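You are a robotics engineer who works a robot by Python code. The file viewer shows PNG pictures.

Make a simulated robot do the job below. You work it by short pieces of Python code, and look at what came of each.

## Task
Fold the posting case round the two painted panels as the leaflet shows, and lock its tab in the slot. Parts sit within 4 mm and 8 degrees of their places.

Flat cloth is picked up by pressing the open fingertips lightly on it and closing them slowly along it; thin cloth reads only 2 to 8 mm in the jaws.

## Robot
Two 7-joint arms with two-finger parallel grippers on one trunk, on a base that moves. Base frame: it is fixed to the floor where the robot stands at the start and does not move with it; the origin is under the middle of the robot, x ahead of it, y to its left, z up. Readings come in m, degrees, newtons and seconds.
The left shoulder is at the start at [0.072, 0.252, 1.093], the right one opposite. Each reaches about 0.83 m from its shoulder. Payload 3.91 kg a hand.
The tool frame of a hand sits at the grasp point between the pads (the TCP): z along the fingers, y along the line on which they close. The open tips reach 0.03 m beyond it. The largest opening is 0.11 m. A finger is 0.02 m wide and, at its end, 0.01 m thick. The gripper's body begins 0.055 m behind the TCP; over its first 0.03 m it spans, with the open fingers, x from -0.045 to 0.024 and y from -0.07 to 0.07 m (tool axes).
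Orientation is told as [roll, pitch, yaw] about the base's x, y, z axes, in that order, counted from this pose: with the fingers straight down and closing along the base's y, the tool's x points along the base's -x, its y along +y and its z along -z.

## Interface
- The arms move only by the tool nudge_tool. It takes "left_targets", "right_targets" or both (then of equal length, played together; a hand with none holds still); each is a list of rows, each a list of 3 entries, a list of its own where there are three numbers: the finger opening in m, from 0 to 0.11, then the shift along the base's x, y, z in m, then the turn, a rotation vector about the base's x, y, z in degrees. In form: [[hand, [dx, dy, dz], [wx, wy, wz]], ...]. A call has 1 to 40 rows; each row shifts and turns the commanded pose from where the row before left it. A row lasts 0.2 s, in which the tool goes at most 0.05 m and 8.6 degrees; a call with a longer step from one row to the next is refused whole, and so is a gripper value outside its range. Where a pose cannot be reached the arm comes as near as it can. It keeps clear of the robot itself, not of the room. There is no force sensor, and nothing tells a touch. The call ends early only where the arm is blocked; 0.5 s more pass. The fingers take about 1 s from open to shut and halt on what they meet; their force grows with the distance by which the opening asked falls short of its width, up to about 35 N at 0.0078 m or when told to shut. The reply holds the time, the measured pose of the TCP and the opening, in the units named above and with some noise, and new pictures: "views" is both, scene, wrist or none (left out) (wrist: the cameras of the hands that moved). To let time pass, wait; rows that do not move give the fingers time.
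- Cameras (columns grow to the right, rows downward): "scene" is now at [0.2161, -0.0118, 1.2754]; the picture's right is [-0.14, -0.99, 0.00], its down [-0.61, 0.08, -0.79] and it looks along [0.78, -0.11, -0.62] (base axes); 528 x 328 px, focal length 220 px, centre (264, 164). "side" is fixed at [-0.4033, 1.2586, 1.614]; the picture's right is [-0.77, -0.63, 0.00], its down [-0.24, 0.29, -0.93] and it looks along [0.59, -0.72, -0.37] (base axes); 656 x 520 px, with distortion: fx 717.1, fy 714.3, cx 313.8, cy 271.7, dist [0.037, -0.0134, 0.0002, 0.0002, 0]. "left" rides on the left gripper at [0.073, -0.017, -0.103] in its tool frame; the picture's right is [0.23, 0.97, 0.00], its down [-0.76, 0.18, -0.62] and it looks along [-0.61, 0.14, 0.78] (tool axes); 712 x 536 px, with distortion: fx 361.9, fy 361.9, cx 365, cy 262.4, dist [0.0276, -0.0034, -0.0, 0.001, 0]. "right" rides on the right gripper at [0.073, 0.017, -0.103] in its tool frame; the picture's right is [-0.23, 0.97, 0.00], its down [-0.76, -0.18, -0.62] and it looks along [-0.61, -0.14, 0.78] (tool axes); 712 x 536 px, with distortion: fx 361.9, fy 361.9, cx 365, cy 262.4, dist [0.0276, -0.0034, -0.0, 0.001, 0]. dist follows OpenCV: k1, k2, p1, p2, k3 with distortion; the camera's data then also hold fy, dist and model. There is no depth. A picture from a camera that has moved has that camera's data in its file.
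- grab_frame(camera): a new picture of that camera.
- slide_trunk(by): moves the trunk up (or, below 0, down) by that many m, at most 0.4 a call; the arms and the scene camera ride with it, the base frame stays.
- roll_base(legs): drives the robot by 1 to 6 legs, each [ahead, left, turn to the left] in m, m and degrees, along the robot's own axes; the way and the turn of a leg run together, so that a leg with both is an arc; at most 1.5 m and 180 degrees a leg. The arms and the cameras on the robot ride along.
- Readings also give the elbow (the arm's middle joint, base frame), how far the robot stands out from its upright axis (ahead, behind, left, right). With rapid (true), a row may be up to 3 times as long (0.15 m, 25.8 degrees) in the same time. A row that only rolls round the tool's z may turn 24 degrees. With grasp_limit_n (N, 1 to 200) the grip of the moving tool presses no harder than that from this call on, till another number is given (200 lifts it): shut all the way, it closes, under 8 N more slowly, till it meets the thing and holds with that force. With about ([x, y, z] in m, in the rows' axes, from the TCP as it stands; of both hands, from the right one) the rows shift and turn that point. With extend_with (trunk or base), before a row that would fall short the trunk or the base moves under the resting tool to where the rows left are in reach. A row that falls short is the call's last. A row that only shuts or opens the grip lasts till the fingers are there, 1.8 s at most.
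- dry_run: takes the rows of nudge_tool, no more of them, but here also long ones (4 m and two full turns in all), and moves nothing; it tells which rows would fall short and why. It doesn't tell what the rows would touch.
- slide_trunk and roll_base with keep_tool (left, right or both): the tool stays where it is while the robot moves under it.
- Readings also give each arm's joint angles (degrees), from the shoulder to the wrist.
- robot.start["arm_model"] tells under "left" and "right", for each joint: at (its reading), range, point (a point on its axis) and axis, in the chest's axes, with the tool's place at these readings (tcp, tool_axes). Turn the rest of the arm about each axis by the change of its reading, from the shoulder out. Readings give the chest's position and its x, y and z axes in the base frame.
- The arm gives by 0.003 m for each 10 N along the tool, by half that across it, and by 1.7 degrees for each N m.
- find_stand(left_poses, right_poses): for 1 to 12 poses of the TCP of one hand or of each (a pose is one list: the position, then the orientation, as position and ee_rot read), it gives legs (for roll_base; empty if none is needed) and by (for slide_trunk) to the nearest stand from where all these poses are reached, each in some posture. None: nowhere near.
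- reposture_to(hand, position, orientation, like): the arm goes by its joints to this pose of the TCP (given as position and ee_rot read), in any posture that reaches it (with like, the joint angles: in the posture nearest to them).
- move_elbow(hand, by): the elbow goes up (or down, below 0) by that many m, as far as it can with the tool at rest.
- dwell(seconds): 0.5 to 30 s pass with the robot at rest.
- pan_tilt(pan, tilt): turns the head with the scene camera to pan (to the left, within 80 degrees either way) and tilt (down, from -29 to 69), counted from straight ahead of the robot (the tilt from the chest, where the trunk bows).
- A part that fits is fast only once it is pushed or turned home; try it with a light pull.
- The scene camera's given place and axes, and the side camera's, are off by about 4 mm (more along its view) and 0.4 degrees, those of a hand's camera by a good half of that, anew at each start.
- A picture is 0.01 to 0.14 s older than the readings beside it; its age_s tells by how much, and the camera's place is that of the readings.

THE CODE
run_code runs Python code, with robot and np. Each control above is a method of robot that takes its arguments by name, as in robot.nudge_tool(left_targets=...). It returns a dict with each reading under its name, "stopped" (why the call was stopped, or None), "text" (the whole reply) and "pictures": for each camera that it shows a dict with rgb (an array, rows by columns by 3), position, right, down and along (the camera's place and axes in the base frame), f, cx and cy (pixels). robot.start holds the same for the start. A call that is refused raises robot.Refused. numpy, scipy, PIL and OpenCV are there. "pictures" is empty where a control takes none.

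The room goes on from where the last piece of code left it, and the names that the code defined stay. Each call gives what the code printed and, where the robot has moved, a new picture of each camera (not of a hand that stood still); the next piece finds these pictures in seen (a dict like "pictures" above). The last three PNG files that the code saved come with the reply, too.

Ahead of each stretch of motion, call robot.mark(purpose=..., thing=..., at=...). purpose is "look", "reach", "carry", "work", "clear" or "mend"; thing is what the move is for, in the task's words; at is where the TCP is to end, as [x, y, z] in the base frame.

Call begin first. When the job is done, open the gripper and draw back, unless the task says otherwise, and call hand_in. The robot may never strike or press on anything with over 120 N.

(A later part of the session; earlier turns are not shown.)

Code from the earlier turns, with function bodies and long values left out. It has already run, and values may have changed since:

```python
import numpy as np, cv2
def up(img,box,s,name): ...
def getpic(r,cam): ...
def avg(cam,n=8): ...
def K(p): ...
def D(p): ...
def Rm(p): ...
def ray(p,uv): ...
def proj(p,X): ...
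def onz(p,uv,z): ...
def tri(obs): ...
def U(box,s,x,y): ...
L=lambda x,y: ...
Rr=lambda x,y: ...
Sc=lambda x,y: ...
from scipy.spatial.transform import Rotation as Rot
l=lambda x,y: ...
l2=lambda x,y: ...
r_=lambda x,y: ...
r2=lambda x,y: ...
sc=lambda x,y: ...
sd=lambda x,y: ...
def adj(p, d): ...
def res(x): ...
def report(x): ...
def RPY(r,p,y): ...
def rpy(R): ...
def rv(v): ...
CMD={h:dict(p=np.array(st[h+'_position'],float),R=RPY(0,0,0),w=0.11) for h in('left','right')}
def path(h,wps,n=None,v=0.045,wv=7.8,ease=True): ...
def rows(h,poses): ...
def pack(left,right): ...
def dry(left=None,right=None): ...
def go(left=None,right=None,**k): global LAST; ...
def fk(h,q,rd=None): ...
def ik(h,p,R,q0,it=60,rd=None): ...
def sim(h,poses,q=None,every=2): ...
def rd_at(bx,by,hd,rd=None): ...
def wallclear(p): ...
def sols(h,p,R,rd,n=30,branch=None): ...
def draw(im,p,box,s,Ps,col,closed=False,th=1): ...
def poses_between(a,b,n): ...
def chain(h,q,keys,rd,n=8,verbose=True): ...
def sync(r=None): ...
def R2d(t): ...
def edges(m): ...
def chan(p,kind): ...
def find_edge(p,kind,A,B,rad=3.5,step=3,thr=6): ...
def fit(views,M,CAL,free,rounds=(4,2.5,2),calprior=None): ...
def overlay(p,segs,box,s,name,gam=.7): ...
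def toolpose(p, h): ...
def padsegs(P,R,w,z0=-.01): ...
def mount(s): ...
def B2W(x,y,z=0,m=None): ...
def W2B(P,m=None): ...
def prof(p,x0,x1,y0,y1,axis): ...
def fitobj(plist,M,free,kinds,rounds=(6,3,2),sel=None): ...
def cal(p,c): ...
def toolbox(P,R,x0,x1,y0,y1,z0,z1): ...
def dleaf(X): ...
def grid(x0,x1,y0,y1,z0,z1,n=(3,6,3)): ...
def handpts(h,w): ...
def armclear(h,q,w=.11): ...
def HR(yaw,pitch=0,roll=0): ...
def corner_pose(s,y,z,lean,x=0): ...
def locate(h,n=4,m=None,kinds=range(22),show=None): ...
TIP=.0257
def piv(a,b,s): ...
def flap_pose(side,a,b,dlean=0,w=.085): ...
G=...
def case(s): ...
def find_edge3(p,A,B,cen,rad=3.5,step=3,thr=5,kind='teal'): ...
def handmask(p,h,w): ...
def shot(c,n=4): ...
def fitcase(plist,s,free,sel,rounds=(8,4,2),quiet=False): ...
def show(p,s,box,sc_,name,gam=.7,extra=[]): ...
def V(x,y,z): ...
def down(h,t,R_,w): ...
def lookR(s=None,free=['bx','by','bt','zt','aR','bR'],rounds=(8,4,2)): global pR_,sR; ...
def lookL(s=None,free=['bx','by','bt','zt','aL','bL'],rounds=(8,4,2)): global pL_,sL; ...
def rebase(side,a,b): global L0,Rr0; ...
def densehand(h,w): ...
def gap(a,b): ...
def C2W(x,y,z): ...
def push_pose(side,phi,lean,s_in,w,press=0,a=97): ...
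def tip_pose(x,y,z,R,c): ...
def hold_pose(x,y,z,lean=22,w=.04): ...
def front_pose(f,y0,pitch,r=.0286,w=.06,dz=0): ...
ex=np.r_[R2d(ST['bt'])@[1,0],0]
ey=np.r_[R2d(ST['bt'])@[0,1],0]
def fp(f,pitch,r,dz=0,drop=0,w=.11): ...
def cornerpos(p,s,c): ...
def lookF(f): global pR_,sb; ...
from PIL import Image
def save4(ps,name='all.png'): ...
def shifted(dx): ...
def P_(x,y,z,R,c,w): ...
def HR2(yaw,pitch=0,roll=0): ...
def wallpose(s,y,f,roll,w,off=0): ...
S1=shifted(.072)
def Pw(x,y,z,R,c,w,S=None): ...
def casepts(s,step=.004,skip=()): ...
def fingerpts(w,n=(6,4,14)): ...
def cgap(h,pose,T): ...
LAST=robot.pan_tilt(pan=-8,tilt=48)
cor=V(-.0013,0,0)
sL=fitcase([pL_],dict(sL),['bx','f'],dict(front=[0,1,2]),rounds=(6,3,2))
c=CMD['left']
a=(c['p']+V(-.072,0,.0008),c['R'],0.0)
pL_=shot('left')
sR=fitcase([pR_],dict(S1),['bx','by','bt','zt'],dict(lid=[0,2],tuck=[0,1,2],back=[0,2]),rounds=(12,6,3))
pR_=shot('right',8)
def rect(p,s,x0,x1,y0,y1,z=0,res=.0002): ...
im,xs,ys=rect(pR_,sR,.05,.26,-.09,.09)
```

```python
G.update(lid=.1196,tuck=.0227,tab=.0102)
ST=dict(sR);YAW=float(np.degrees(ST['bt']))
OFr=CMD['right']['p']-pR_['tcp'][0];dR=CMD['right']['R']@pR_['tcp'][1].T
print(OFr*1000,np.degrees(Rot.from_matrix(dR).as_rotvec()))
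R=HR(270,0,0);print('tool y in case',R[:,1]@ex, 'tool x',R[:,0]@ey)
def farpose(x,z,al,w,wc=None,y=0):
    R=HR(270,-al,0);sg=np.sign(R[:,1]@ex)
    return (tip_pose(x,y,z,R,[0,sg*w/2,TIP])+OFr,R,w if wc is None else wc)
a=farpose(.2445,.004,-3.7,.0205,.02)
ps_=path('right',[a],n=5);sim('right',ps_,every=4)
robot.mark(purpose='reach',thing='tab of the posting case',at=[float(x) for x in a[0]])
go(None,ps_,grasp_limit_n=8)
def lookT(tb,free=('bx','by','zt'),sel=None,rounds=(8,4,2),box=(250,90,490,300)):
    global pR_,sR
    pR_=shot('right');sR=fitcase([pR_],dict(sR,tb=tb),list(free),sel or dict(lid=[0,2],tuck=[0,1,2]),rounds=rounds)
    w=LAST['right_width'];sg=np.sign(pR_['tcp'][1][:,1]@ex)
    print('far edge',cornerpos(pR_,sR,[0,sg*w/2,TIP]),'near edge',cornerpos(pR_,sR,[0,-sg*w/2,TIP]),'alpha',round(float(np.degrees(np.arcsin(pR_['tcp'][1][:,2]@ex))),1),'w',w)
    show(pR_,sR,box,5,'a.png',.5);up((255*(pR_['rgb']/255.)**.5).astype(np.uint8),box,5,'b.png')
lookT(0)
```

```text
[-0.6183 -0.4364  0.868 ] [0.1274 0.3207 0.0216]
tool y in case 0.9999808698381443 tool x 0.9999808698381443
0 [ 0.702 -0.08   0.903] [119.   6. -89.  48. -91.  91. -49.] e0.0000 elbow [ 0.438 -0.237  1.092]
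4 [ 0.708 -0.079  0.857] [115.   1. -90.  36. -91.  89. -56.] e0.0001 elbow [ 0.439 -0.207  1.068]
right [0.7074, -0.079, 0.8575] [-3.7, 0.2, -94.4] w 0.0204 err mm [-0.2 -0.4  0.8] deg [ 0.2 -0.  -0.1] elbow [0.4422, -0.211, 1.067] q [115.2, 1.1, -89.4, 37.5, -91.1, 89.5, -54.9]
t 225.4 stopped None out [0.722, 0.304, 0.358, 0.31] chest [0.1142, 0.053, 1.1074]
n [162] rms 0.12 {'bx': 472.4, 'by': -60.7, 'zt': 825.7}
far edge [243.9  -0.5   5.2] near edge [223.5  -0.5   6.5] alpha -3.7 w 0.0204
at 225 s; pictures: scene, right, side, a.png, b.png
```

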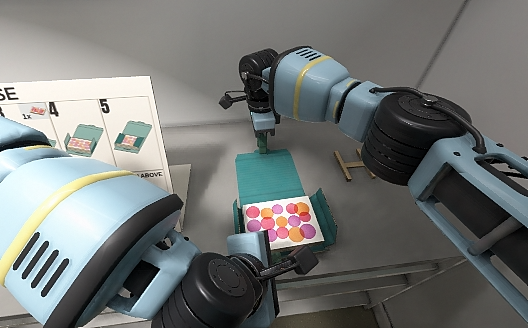

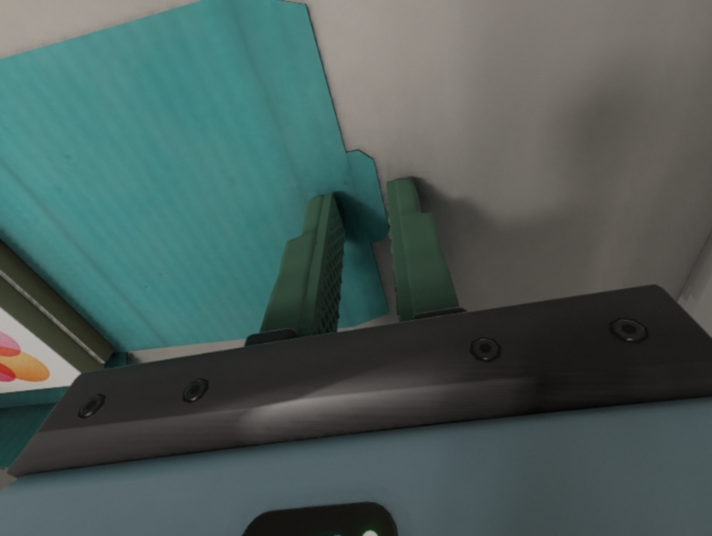

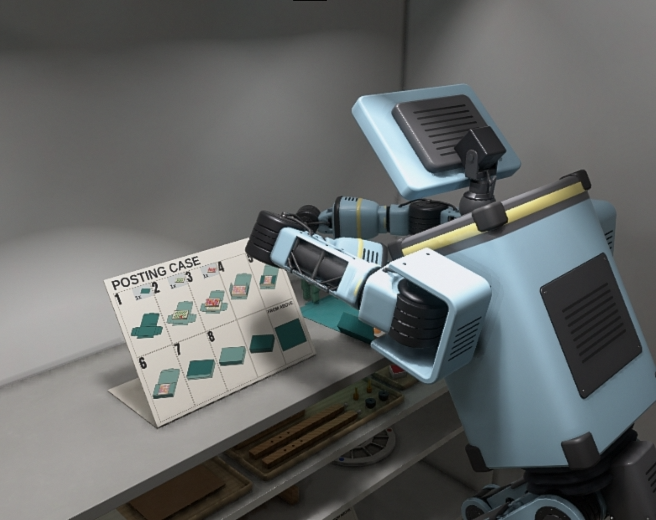

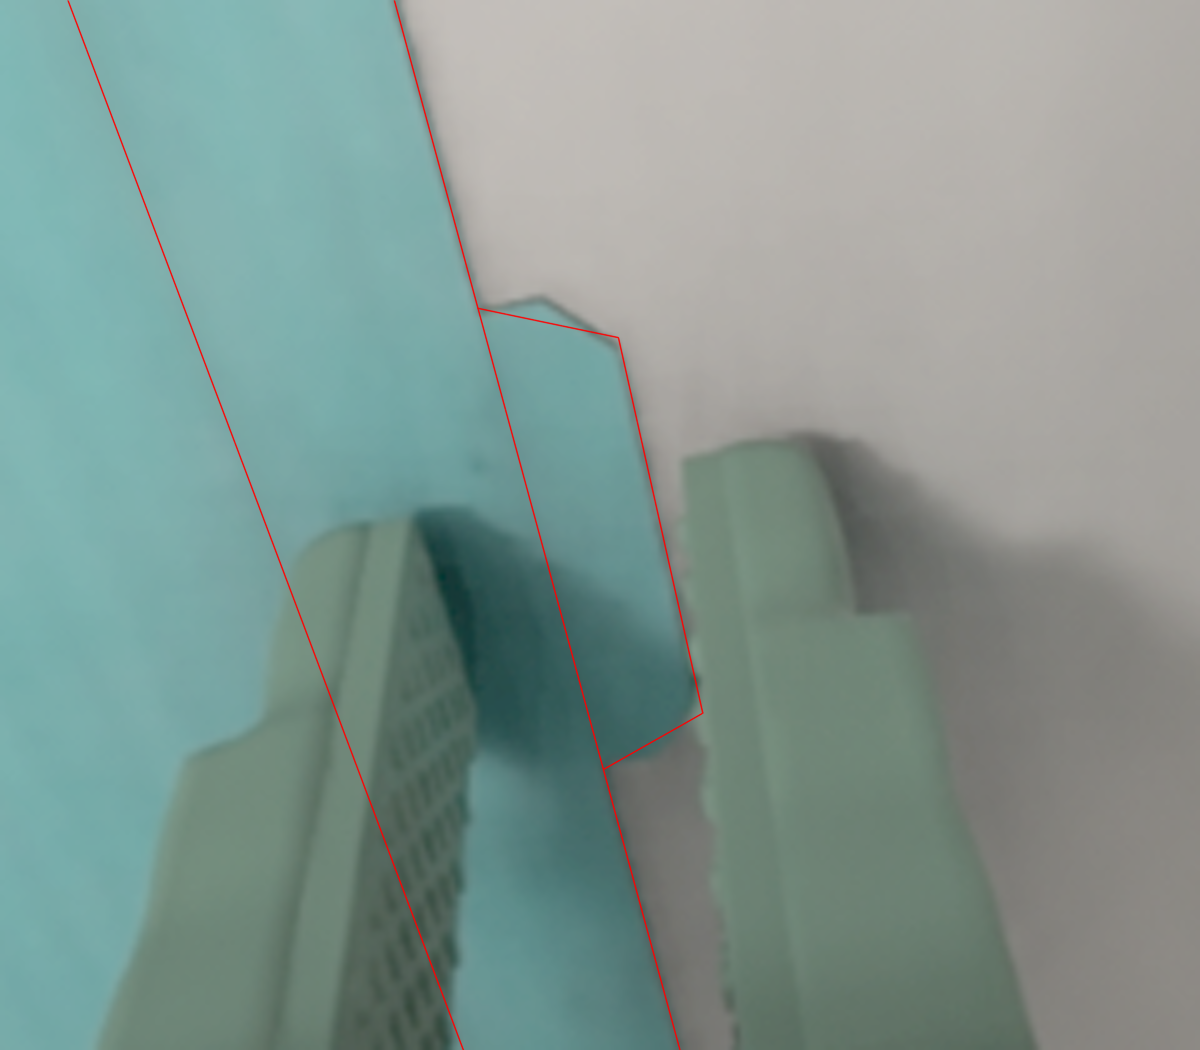

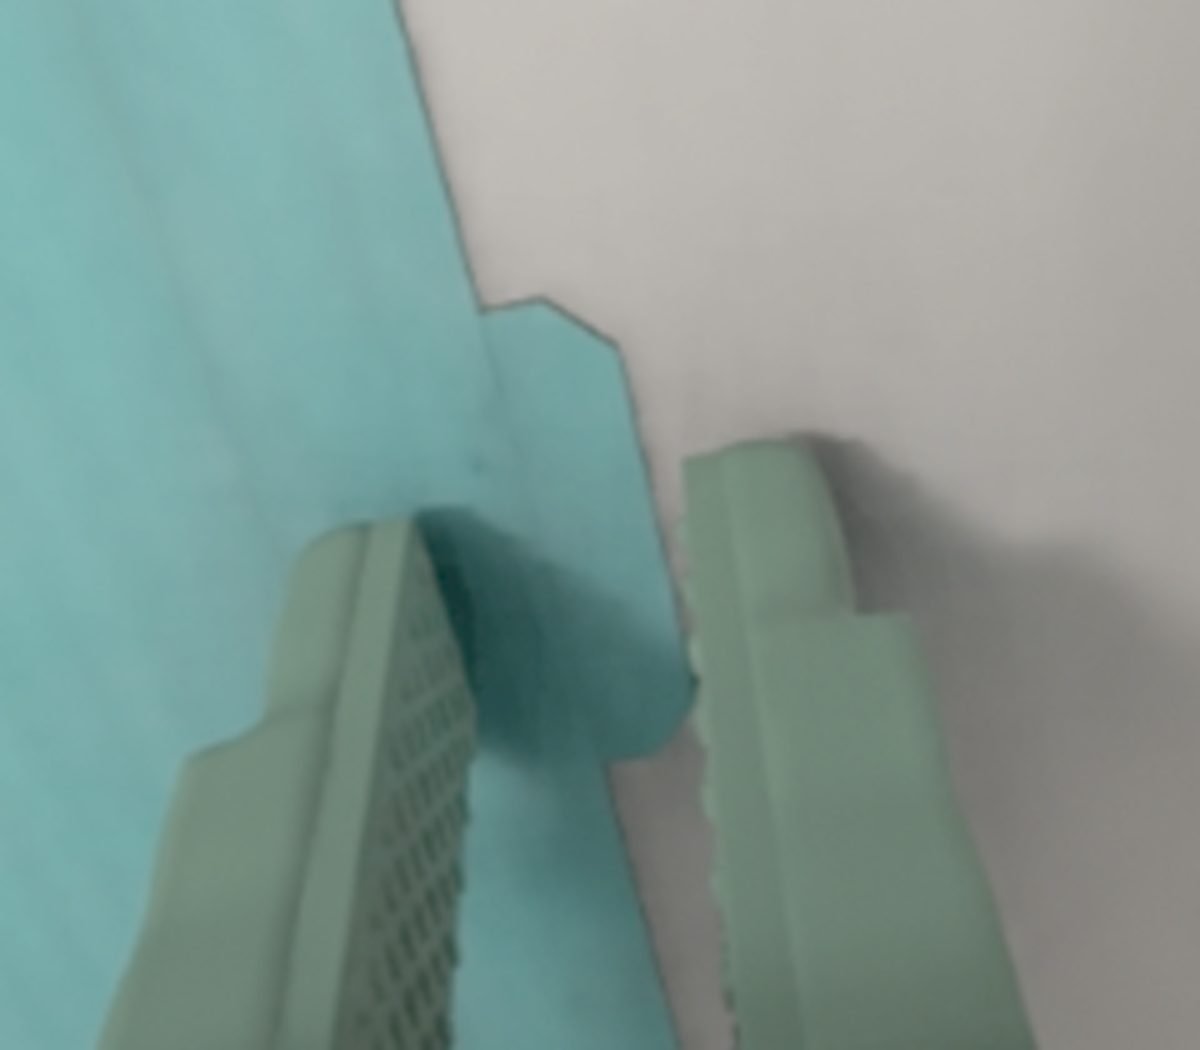

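```python
ST=dict(sR);OFr=CMD['right']['p']-pR_['tcp'][0];print(OFr*1000)
c=CMD['right'];a=(c['p']+V(0.0002,0,-.0074),c['R'],.02)
robot.mark(purpose='work',thing='tab of the posting case',at=[float(x) for x in a[0]])
go(None,path('right',[a],n=2)+[a,(a[0],a[1],.010)],grasp_limit_n=8)
lookT(0)
```

```text
[ 0.4764  0.399  -0.4642]
right [0.7063, -0.0775, 0.8511] [-3.5, -0.3, -94.3] w 0.0115 err mm [-1.5  1.2  1.8] deg [-0.3 -0.2  0. ] elbow [0.4375, -0.2103, 1.0652] q [114.7, 0.6, -89.7, 36.6, -91.5, 88.9, -55.2]
t 226.9 stopped None out [0.722, 0.304, 0.358, 0.308] chest [0.1141, 0.053, 1.1074]
n [113] rms 0.08 {'bx': 471.0, 'by': -61.7, 'zt': 827.0}
far edge [240.3   0.2  -2.9] near edge [228.8   0.2  -2.2] alpha -3.5 w 0.0115
at 227 s; pictures: scene, right, side, a.png, b.png
```

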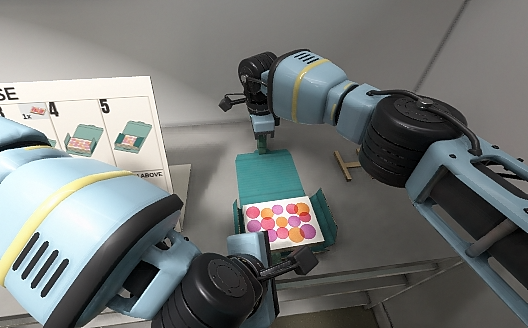

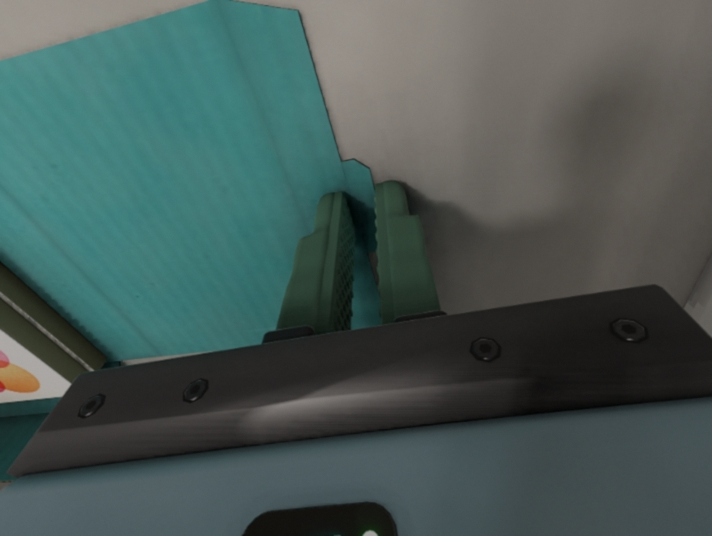

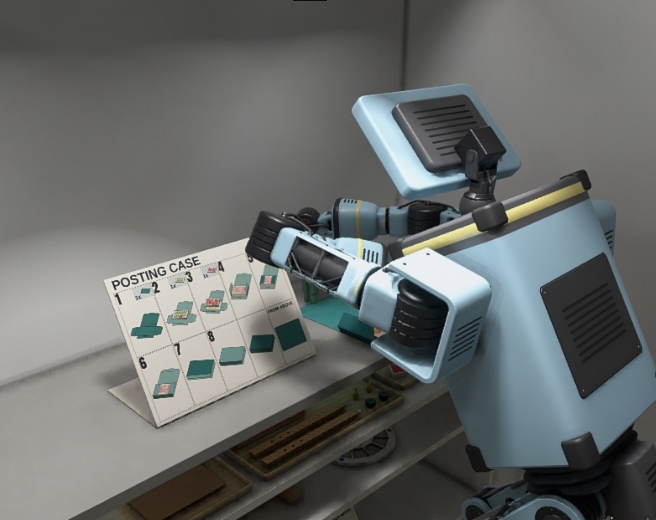

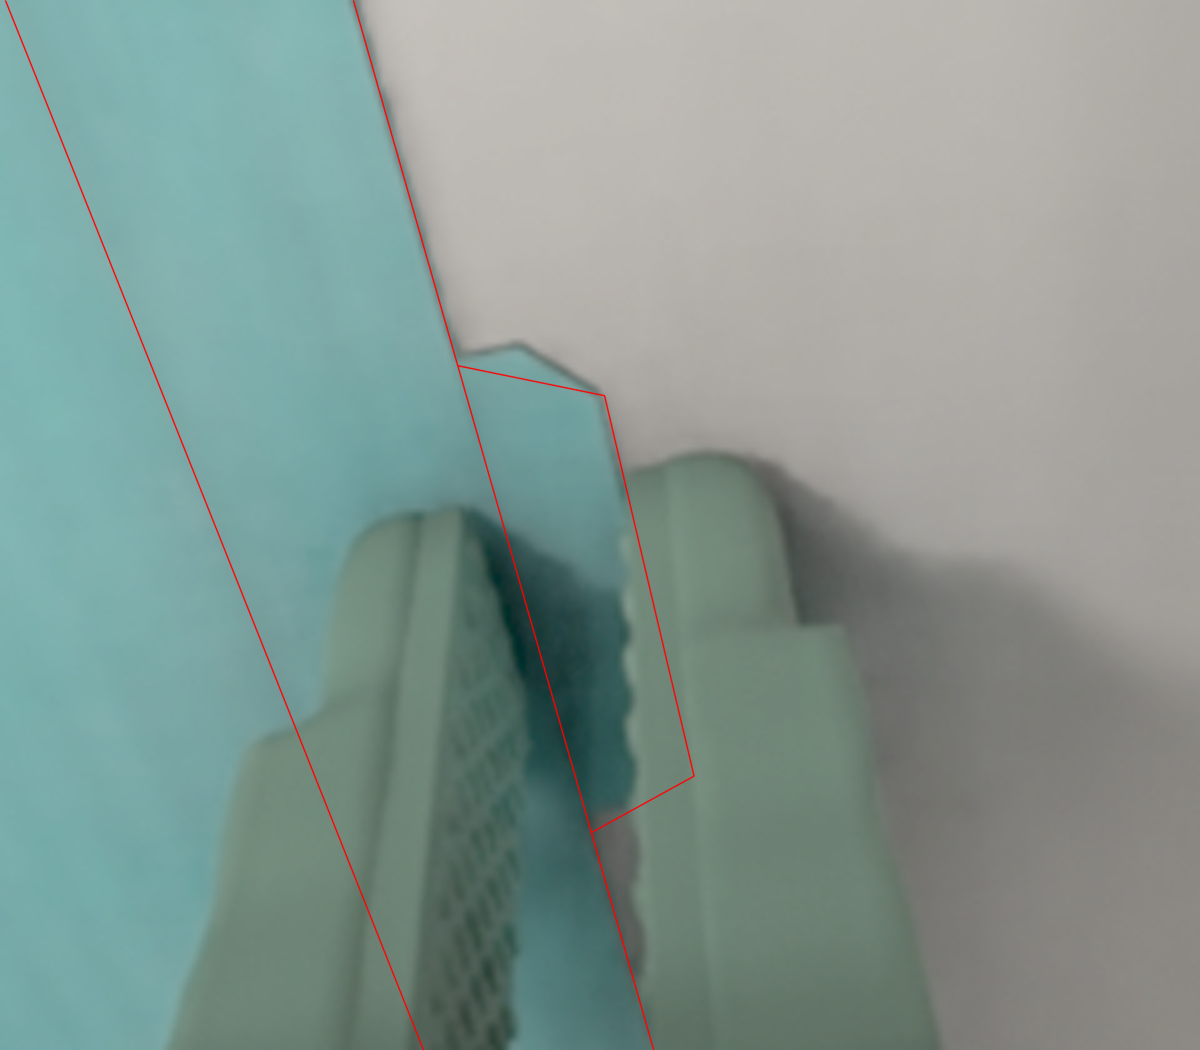

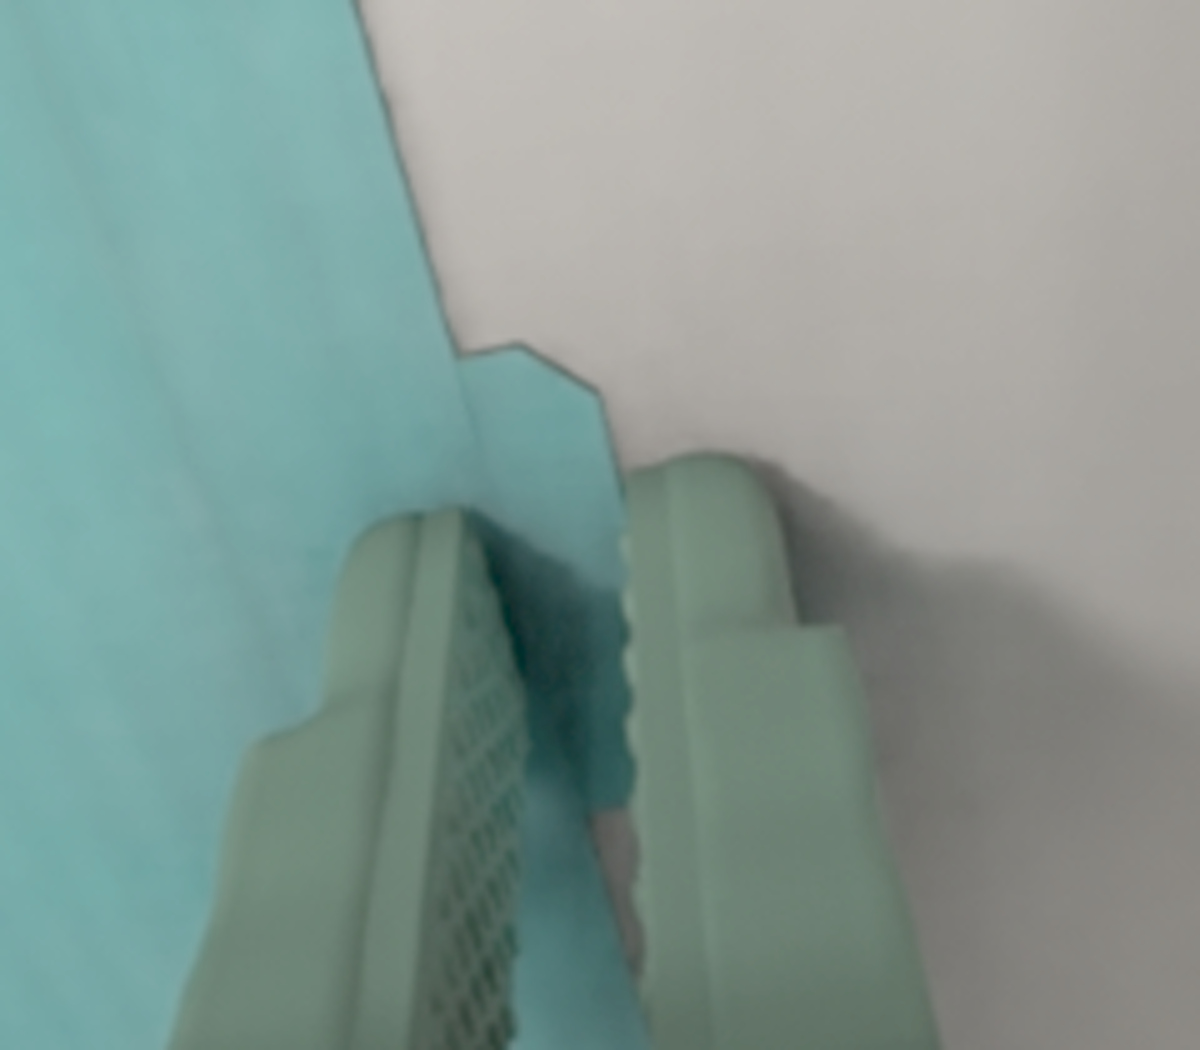

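```python
_case=case
def case(s):
    out=_case(s);tk=out['tuck'];tb=out['tab'];o=(tk[1]+tk[2])/2;u=(tb[1]+tb[2])/2-o;v=(tk[1]-tk[2]);v/=np.linalg.norm(v)
    out['tab2']=np.array([o+v*.0222,o+v*.0222+u*.52,o+v*.0172+u,o-v*.0172+u,o-v*.0222+u*.52,o-v*.0222]);del out['tab']
    return out
sR=fitcase([pR_],dict(sR,zt=.8257),['bx','by','bt','zt'],dict(lid=[0,2],tuck=[0,1,2],tab2=[0,1,2]),rounds=(6,3,2))
print(cornerpos(pR_,sR,[0,.0115/2,TIP]))
def geo(tb,Cx=223.3):
    t=np.radians(tb);P=np.array([231+10.2*np.cos(t)+.6*np.sin(t),10.2*np.sin(t)-.6*np.cos(t)]);d=P-[Cx,4]
    al=np.arctan2(d[1],d[0])+np.arcsin(3.5/np.linalg.norm(d));w=d@[np.cos(al),np.sin(al)]-6.4
    E=np.array([Cx,4])+(w+5.5)*np.array([np.cos(al),np.sin(al)])+4*np.array([np.sin(al),-np.cos(al)])
    return E,np.degrees(al),w
E,al,w=geo(0);print(E,al,w)
OFr=np.zeros(3);p00=farpose(E[0]/1e3,E[1]/1e3,-3.7,w/1e3)[0];OFr=CMD['right']['p']-p00;print(OFr*1000)
ps_=[]
for tb,pre in ((5,.4),(11,.7),(18,.7),(25,.7),(32,.7),(38,.7),(43,.7)):
    E,al,w=geo(tb);print(tb,E.round(1),round(al,1),round(w,1));ps_.append(farpose((E[0]-pre)/1e3,E[1]/1e3,al,w/1e3,.0069))
sim('right',ps_,every=3)
go(None,ps_)
lookT(42,('bx','by','zt','tb'),dict(lid=[0,2],tuck=[0,1,2],tab2=[0,1,2]))
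```

```text
n [124] rms 0.14 {'bx': 470.7, 'by': -61.5, 'bt': -4.4, 'zt': 825.6}
[240.7   0.2  -1.5]
[240.2712  -1.0442] -3.4957415341121534 11.747176088857442
[-0.0643 -0.1046 -1.3475]
5 [240.3  -0.2] -0.7 11.6
11 [240.3   0.8] 2.8 11.3
18 [240.1   2. ] 6.8 10.9
25 [239.7   3.1] 11.0 10.4
32 [239.2   4.2] 15.2 9.9
38 [238.7   5. ] 18.9 9.4
43 [238.2   5.7] 22.0 9.0
0 [ 0.706 -0.079  0.85 ] [115.   4. -90.  44. -93.  86. -52.] e0.0000 elbow [ 0.438 -0.225  1.065]
3 [ 0.701 -0.078  0.852] [ 115.   12.  -93.   64. -101.   78.  -38.] e0.0000 elbow [ 0.431 -0.274  1.069]
6 [ 0.695 -0.078  0.852] [ 116.   17.  -96.   77. -112.   71.  -27.] e0.0000 elbow [ 0.423 -0.302  1.071]
right [0.6946, -0.0775, 0.8543] [22.1, 0.0, -94.5] w 0.0069 err mm [-0.9  0.2  2.1] deg [-0.  -0.1 -0.2] elbow [0.4241, -0.302, 1.0736] q [116.8, 17.2, -96.6, 77.5, -111.3, 71.4, -25.9]
t 228.6 stopped None out [0.675, 0.304, 0.358, 0.392] chest [0.1152, 0.0503, 1.1064]
n [143] rms 0.25 {'bx': 469.7, 'by': -60.2, 'zt': 826.3, 'tb': -6.7}
far edge [238.6   0.8   4.2] near edge [232.2   0.8   1.6] alpha 22.0 w 0.0069
at 229 s; pictures: scene, right, side, a.png, b.png
```

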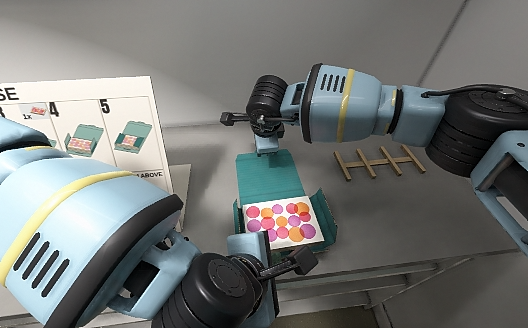

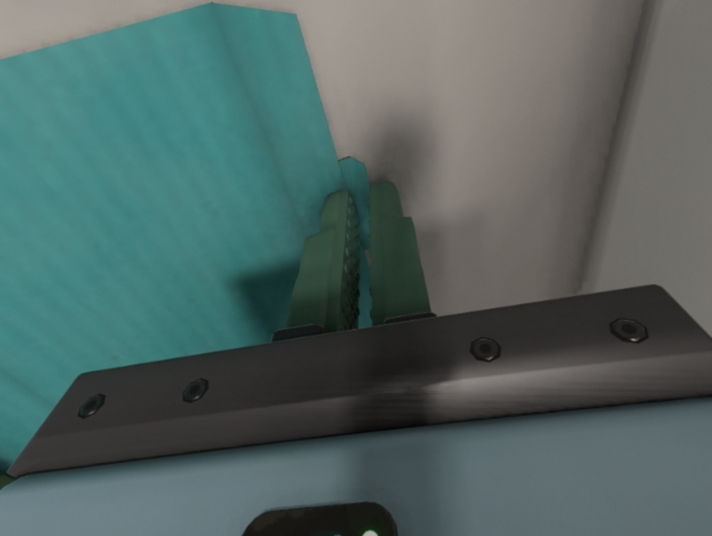

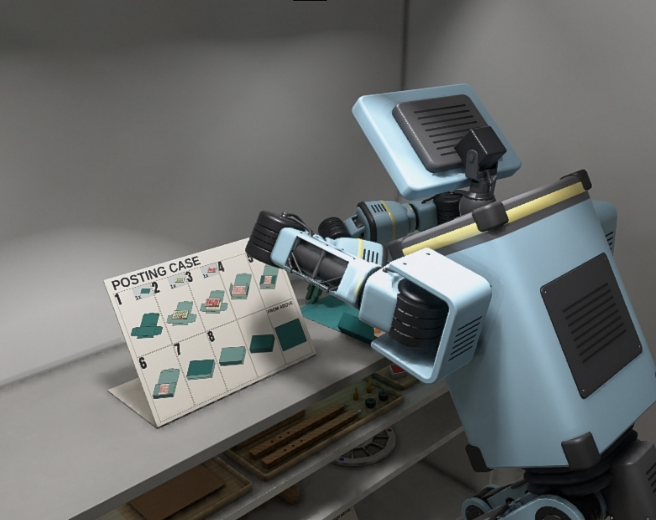

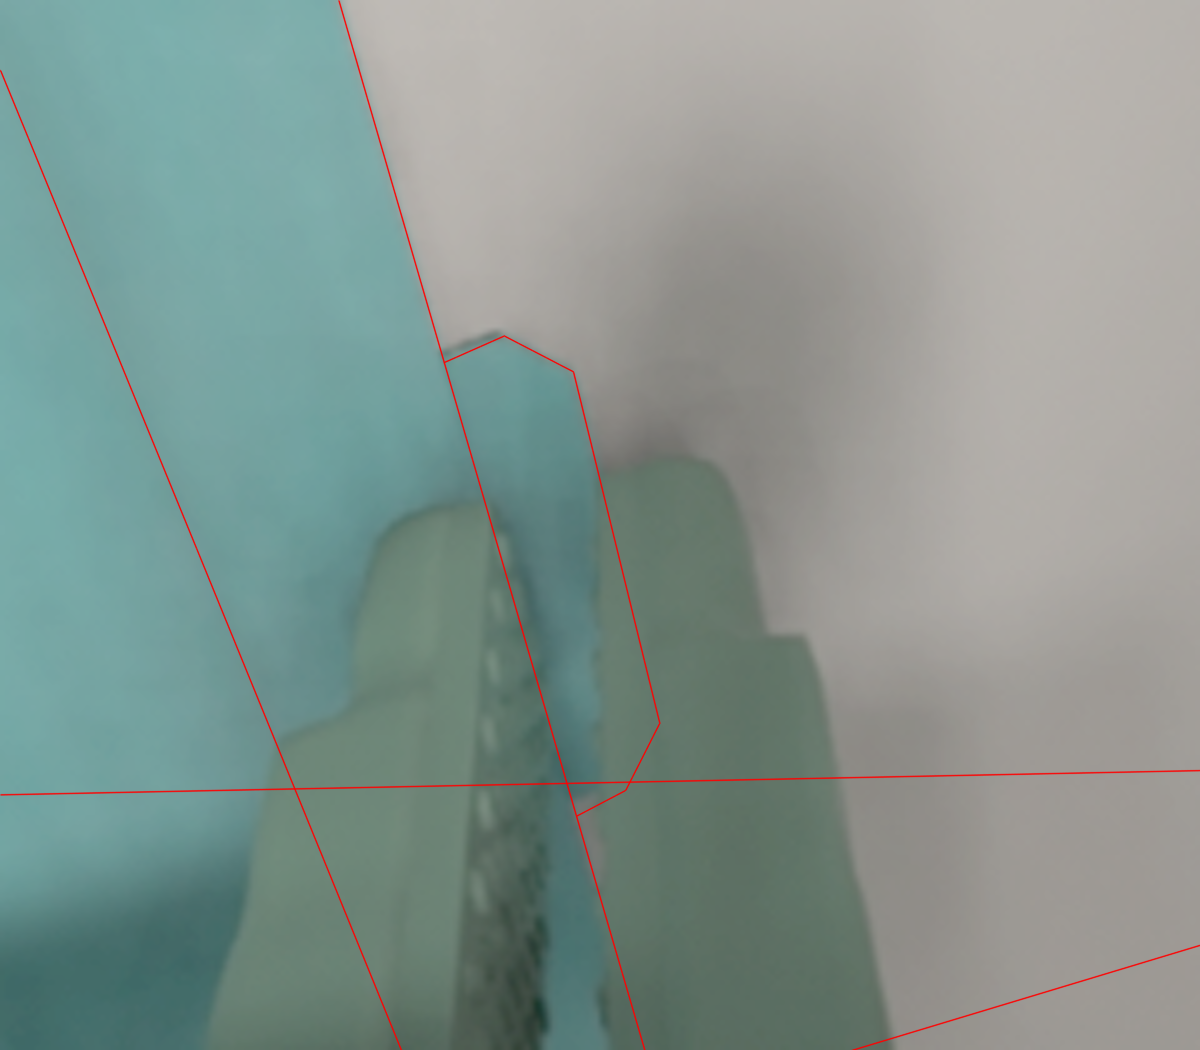

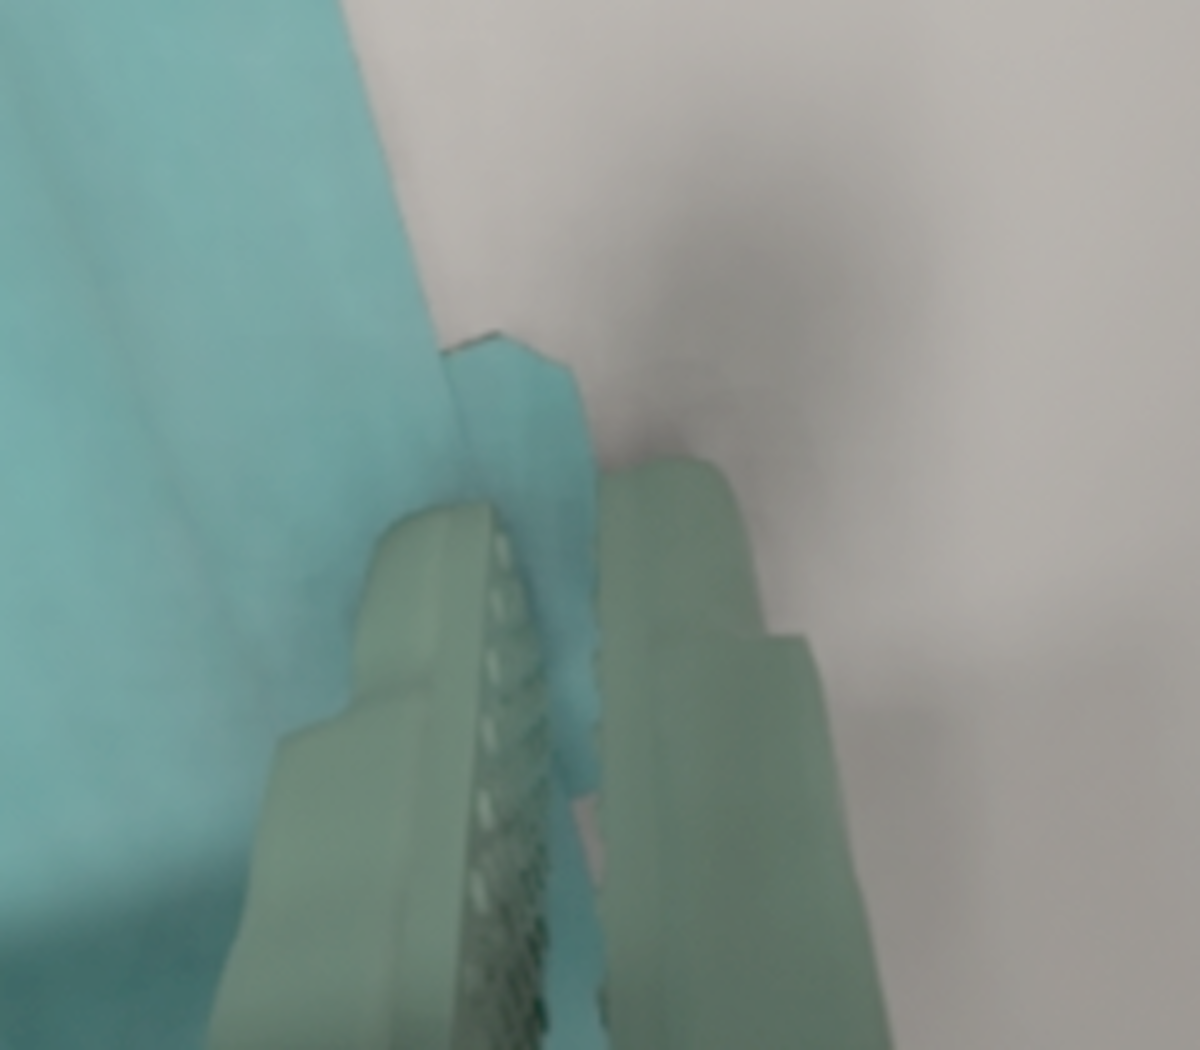

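```python
ST=dict(sR,zt=.8255,tb=0);OFr=V(0,0,-.0003)
c=CMD['right']
a=farpose(.2455,.0045,-4,.026)
robot.mark(purpose='mend',thing='tab of the posting case',at=[float(x) for x in a[0]])
go(None,path('right',[((c['p']+a[0])/2+V(0,0,.003),HR(270,-9,0),.02),a],n=5)+[a])
pR_=shot('right',8);pL_=shot('left')
for free in (['bx','by','bt','zt'],['bx','by','bt','zt','t'],['bx','by','bt','zt','t','tb'],['bx','by','bt','zt','l','t','tb']):
    s_=fitcase([pR_],dict(ST),free,dict(lid=[0,2],tuck=[0,1,2],tab2=[0,1,2,3,4]),rounds=(8,4,2))
sL=fitcase([pL_],dict(ST),['bx','by','zt','f'],dict(front=[0,1,2],wallR=[0,1,2],back=[2],lid=[2]),rounds=(8,4,2))
print(cornerpos(pR_,s_,[0,.013,TIP]))
up((255*(pR_['rgb']/255.)**.5).astype(np.uint8),(300,120,440,260),8,'b.png')
show(pR_,s_,(0,0,500,380),3,'a.png',.5)
```

```text
right [0.7031, -0.0783, 0.8548] [-4.0, -0.2, -94.4] w 0.0256 err mm [-0.2 -0.2 -1.4] deg [-0.2  0.  -0.1] elbow [0.4385, -0.2153, 1.0676] q [115.6, 1.9, -91.0, 39.3, -89.6, 89.2, -53.9]
t 230.3 stopped None out [0.72, 0.304, 0.358, 0.311] chest [0.1157, 0.0504, 1.1064]
n [179] rms 0.18 {'bx': 471.5, 'by': -59.7, 'bt': -4.4, 'zt': 824.1}
n [179] rms 0.18 {'bx': 471.5, 'by': -59.7, 'bt': -4.4, 'zt': 824.1, 't': -0.2}
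n [180] rms 0.14 {'bx': 471.5, 'by': -59.7, 'bt': -4.4, 'zt': 824.1, 't': -0.5, 'tb': 6.6}
n [177] rms 0.14 {'bx': 471.5, 'by': -59.7, 'bt': -4.4, 'zt': 824.0, 'l': 0.4, 't': -3.0, 'tb': 8.8}
n [56] rms 0.09 {'bx': 470.4, 'by': -60.3, 'zt': 825.7, 'f': 64.1}
[243.    0.1   4. ]
at 230 s; pictures: scene, right, side, b.png, a.png
```

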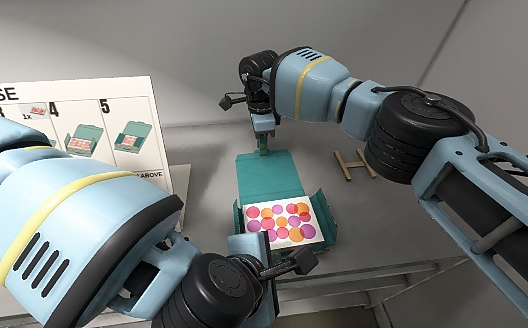

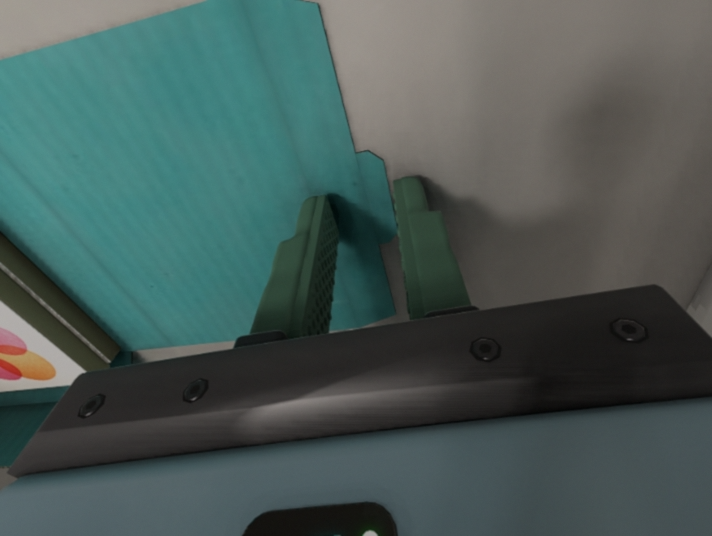

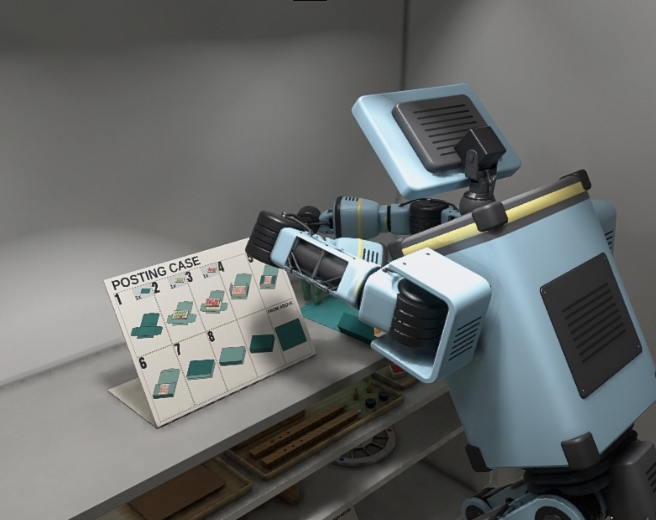

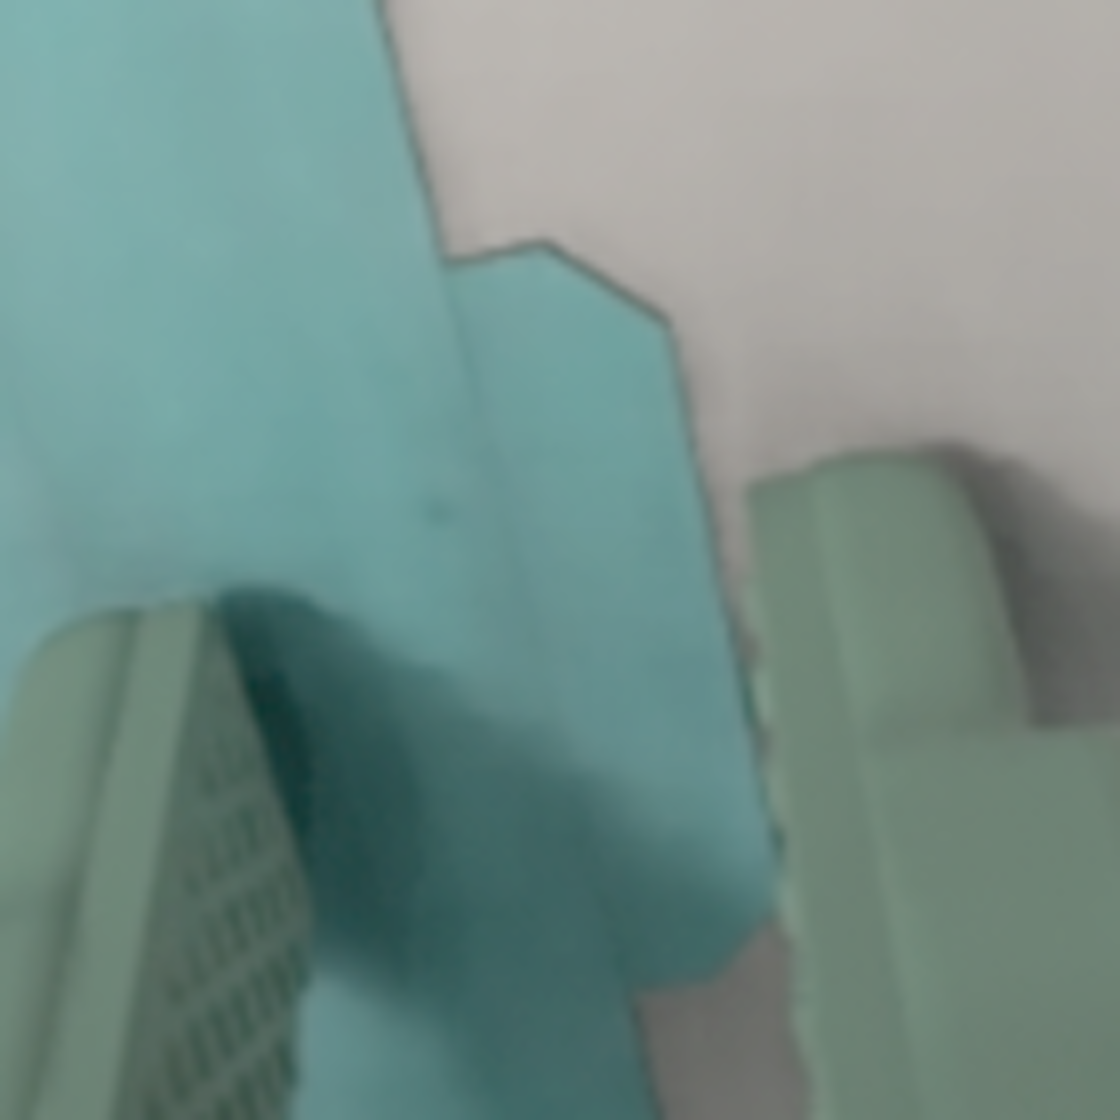

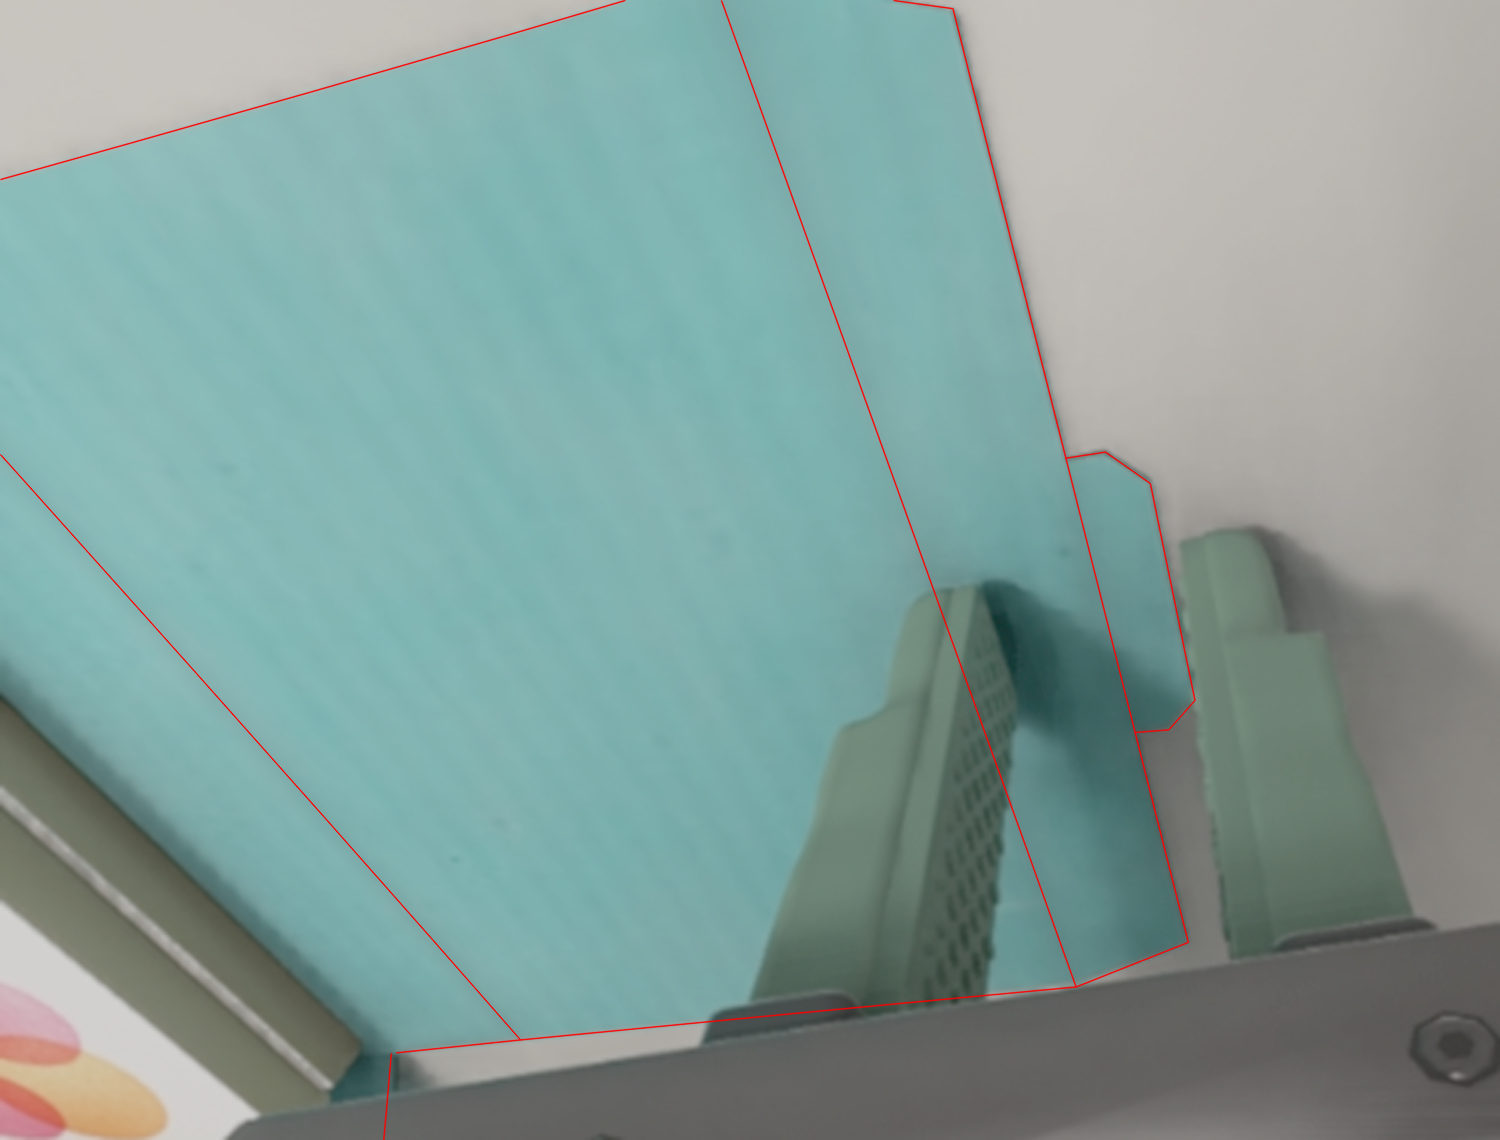

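```python
sR=fitcase([pR_],dict(ST),['bx','by','bt','zt','tb'],dict(lid=[0,2],tuck=[0,1,2],tab2=[0,1,2,3,4]),rounds=(8,4,2))
ST=dict(sR);OFr=CMD['right']['p']-pR_['tcp'][0];print(OFr*1000)
selT=dict(lid=[0,2],tuck=[0,1,2],tab2=[0,1,2,3,4])
def lookT(tb,free=('bx','by','zt','t','tb'),rounds=(8,4,2),box=(290,120,430,260)):
    global pR_,sR
    pR_=shot('right',6);sR=fitcase([pR_],dict(sR,tb=tb),list(free),selT,rounds=rounds)
    w=LAST['right_width']
    print('far edge',cornerpos(pR_,sR,[0,w/2,TIP]),'near edge',cornerpos(pR_,sR,[0,-w/2,TIP]),'alpha',round(float(np.degrees(np.arcsin(pR_['tcp'][1][:,2]@ex))),1),'w',w)
    C=case(sR);overlay(pR_,[C['tuck'],C['tab2']],box,5,'a.png',.5);a=np.array(Image.open('a.png'))
    b=cv2.resize((255*(pR_['rgb'][box[1]:box[3],box[0]:box[2]]/255.)**.5).astype(np.uint8),None,fx=5,fy=5,interpolation=cv2.INTER_CUBIC)
    Image.fromarray(np.hstack([a,b])).save('a.png')
# centre so that w is about 15 at the touch
a=farpose(.2337+.013,-.0018,-4,.026)
robot.mark(purpose='mend',thing='tab of the posting case',at=[float(x) for x in a[0]])
go(None,path('right',[a],n=2)+[a,(a[0],a[1],.009)],grasp_limit_n=5)
lookT(6)
```

```text
n [180] rms 0.15 {'bx': 471.5, 'by': -59.8, 'bt': -4.4, 'zt': 824.0, 'tb': 5.9}
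[ 0.6436 -0.6111  1.7434]
right [0.7057, -0.0787, 0.8514] [-3.7, -0.2, -94.5] w 0.0103 err mm [-1.3 -0.2  0.9] deg [-0.2 -0.3 -0.2] elbow [0.4418, -0.2069, 1.0657] q [115.2, 0.8, -91.2, 36.8, -89.9, 88.5, -55.2]
t 232.2 stopped None out [0.722, 0.304, 0.358, 0.309] chest [0.1156, 0.0504, 1.1064]
n [123] rms 0.20 {'bx': 471.3, 'by': -60.9, 'zt': 830.3, 't': -9.9, 'tb': 16.1}
far edge [240.1   0.3  -4.7] near edge [229.8   0.4  -4.1] alpha -3.8 w 0.0103
at 232 s; pictures: scene, right, side, a.png
```

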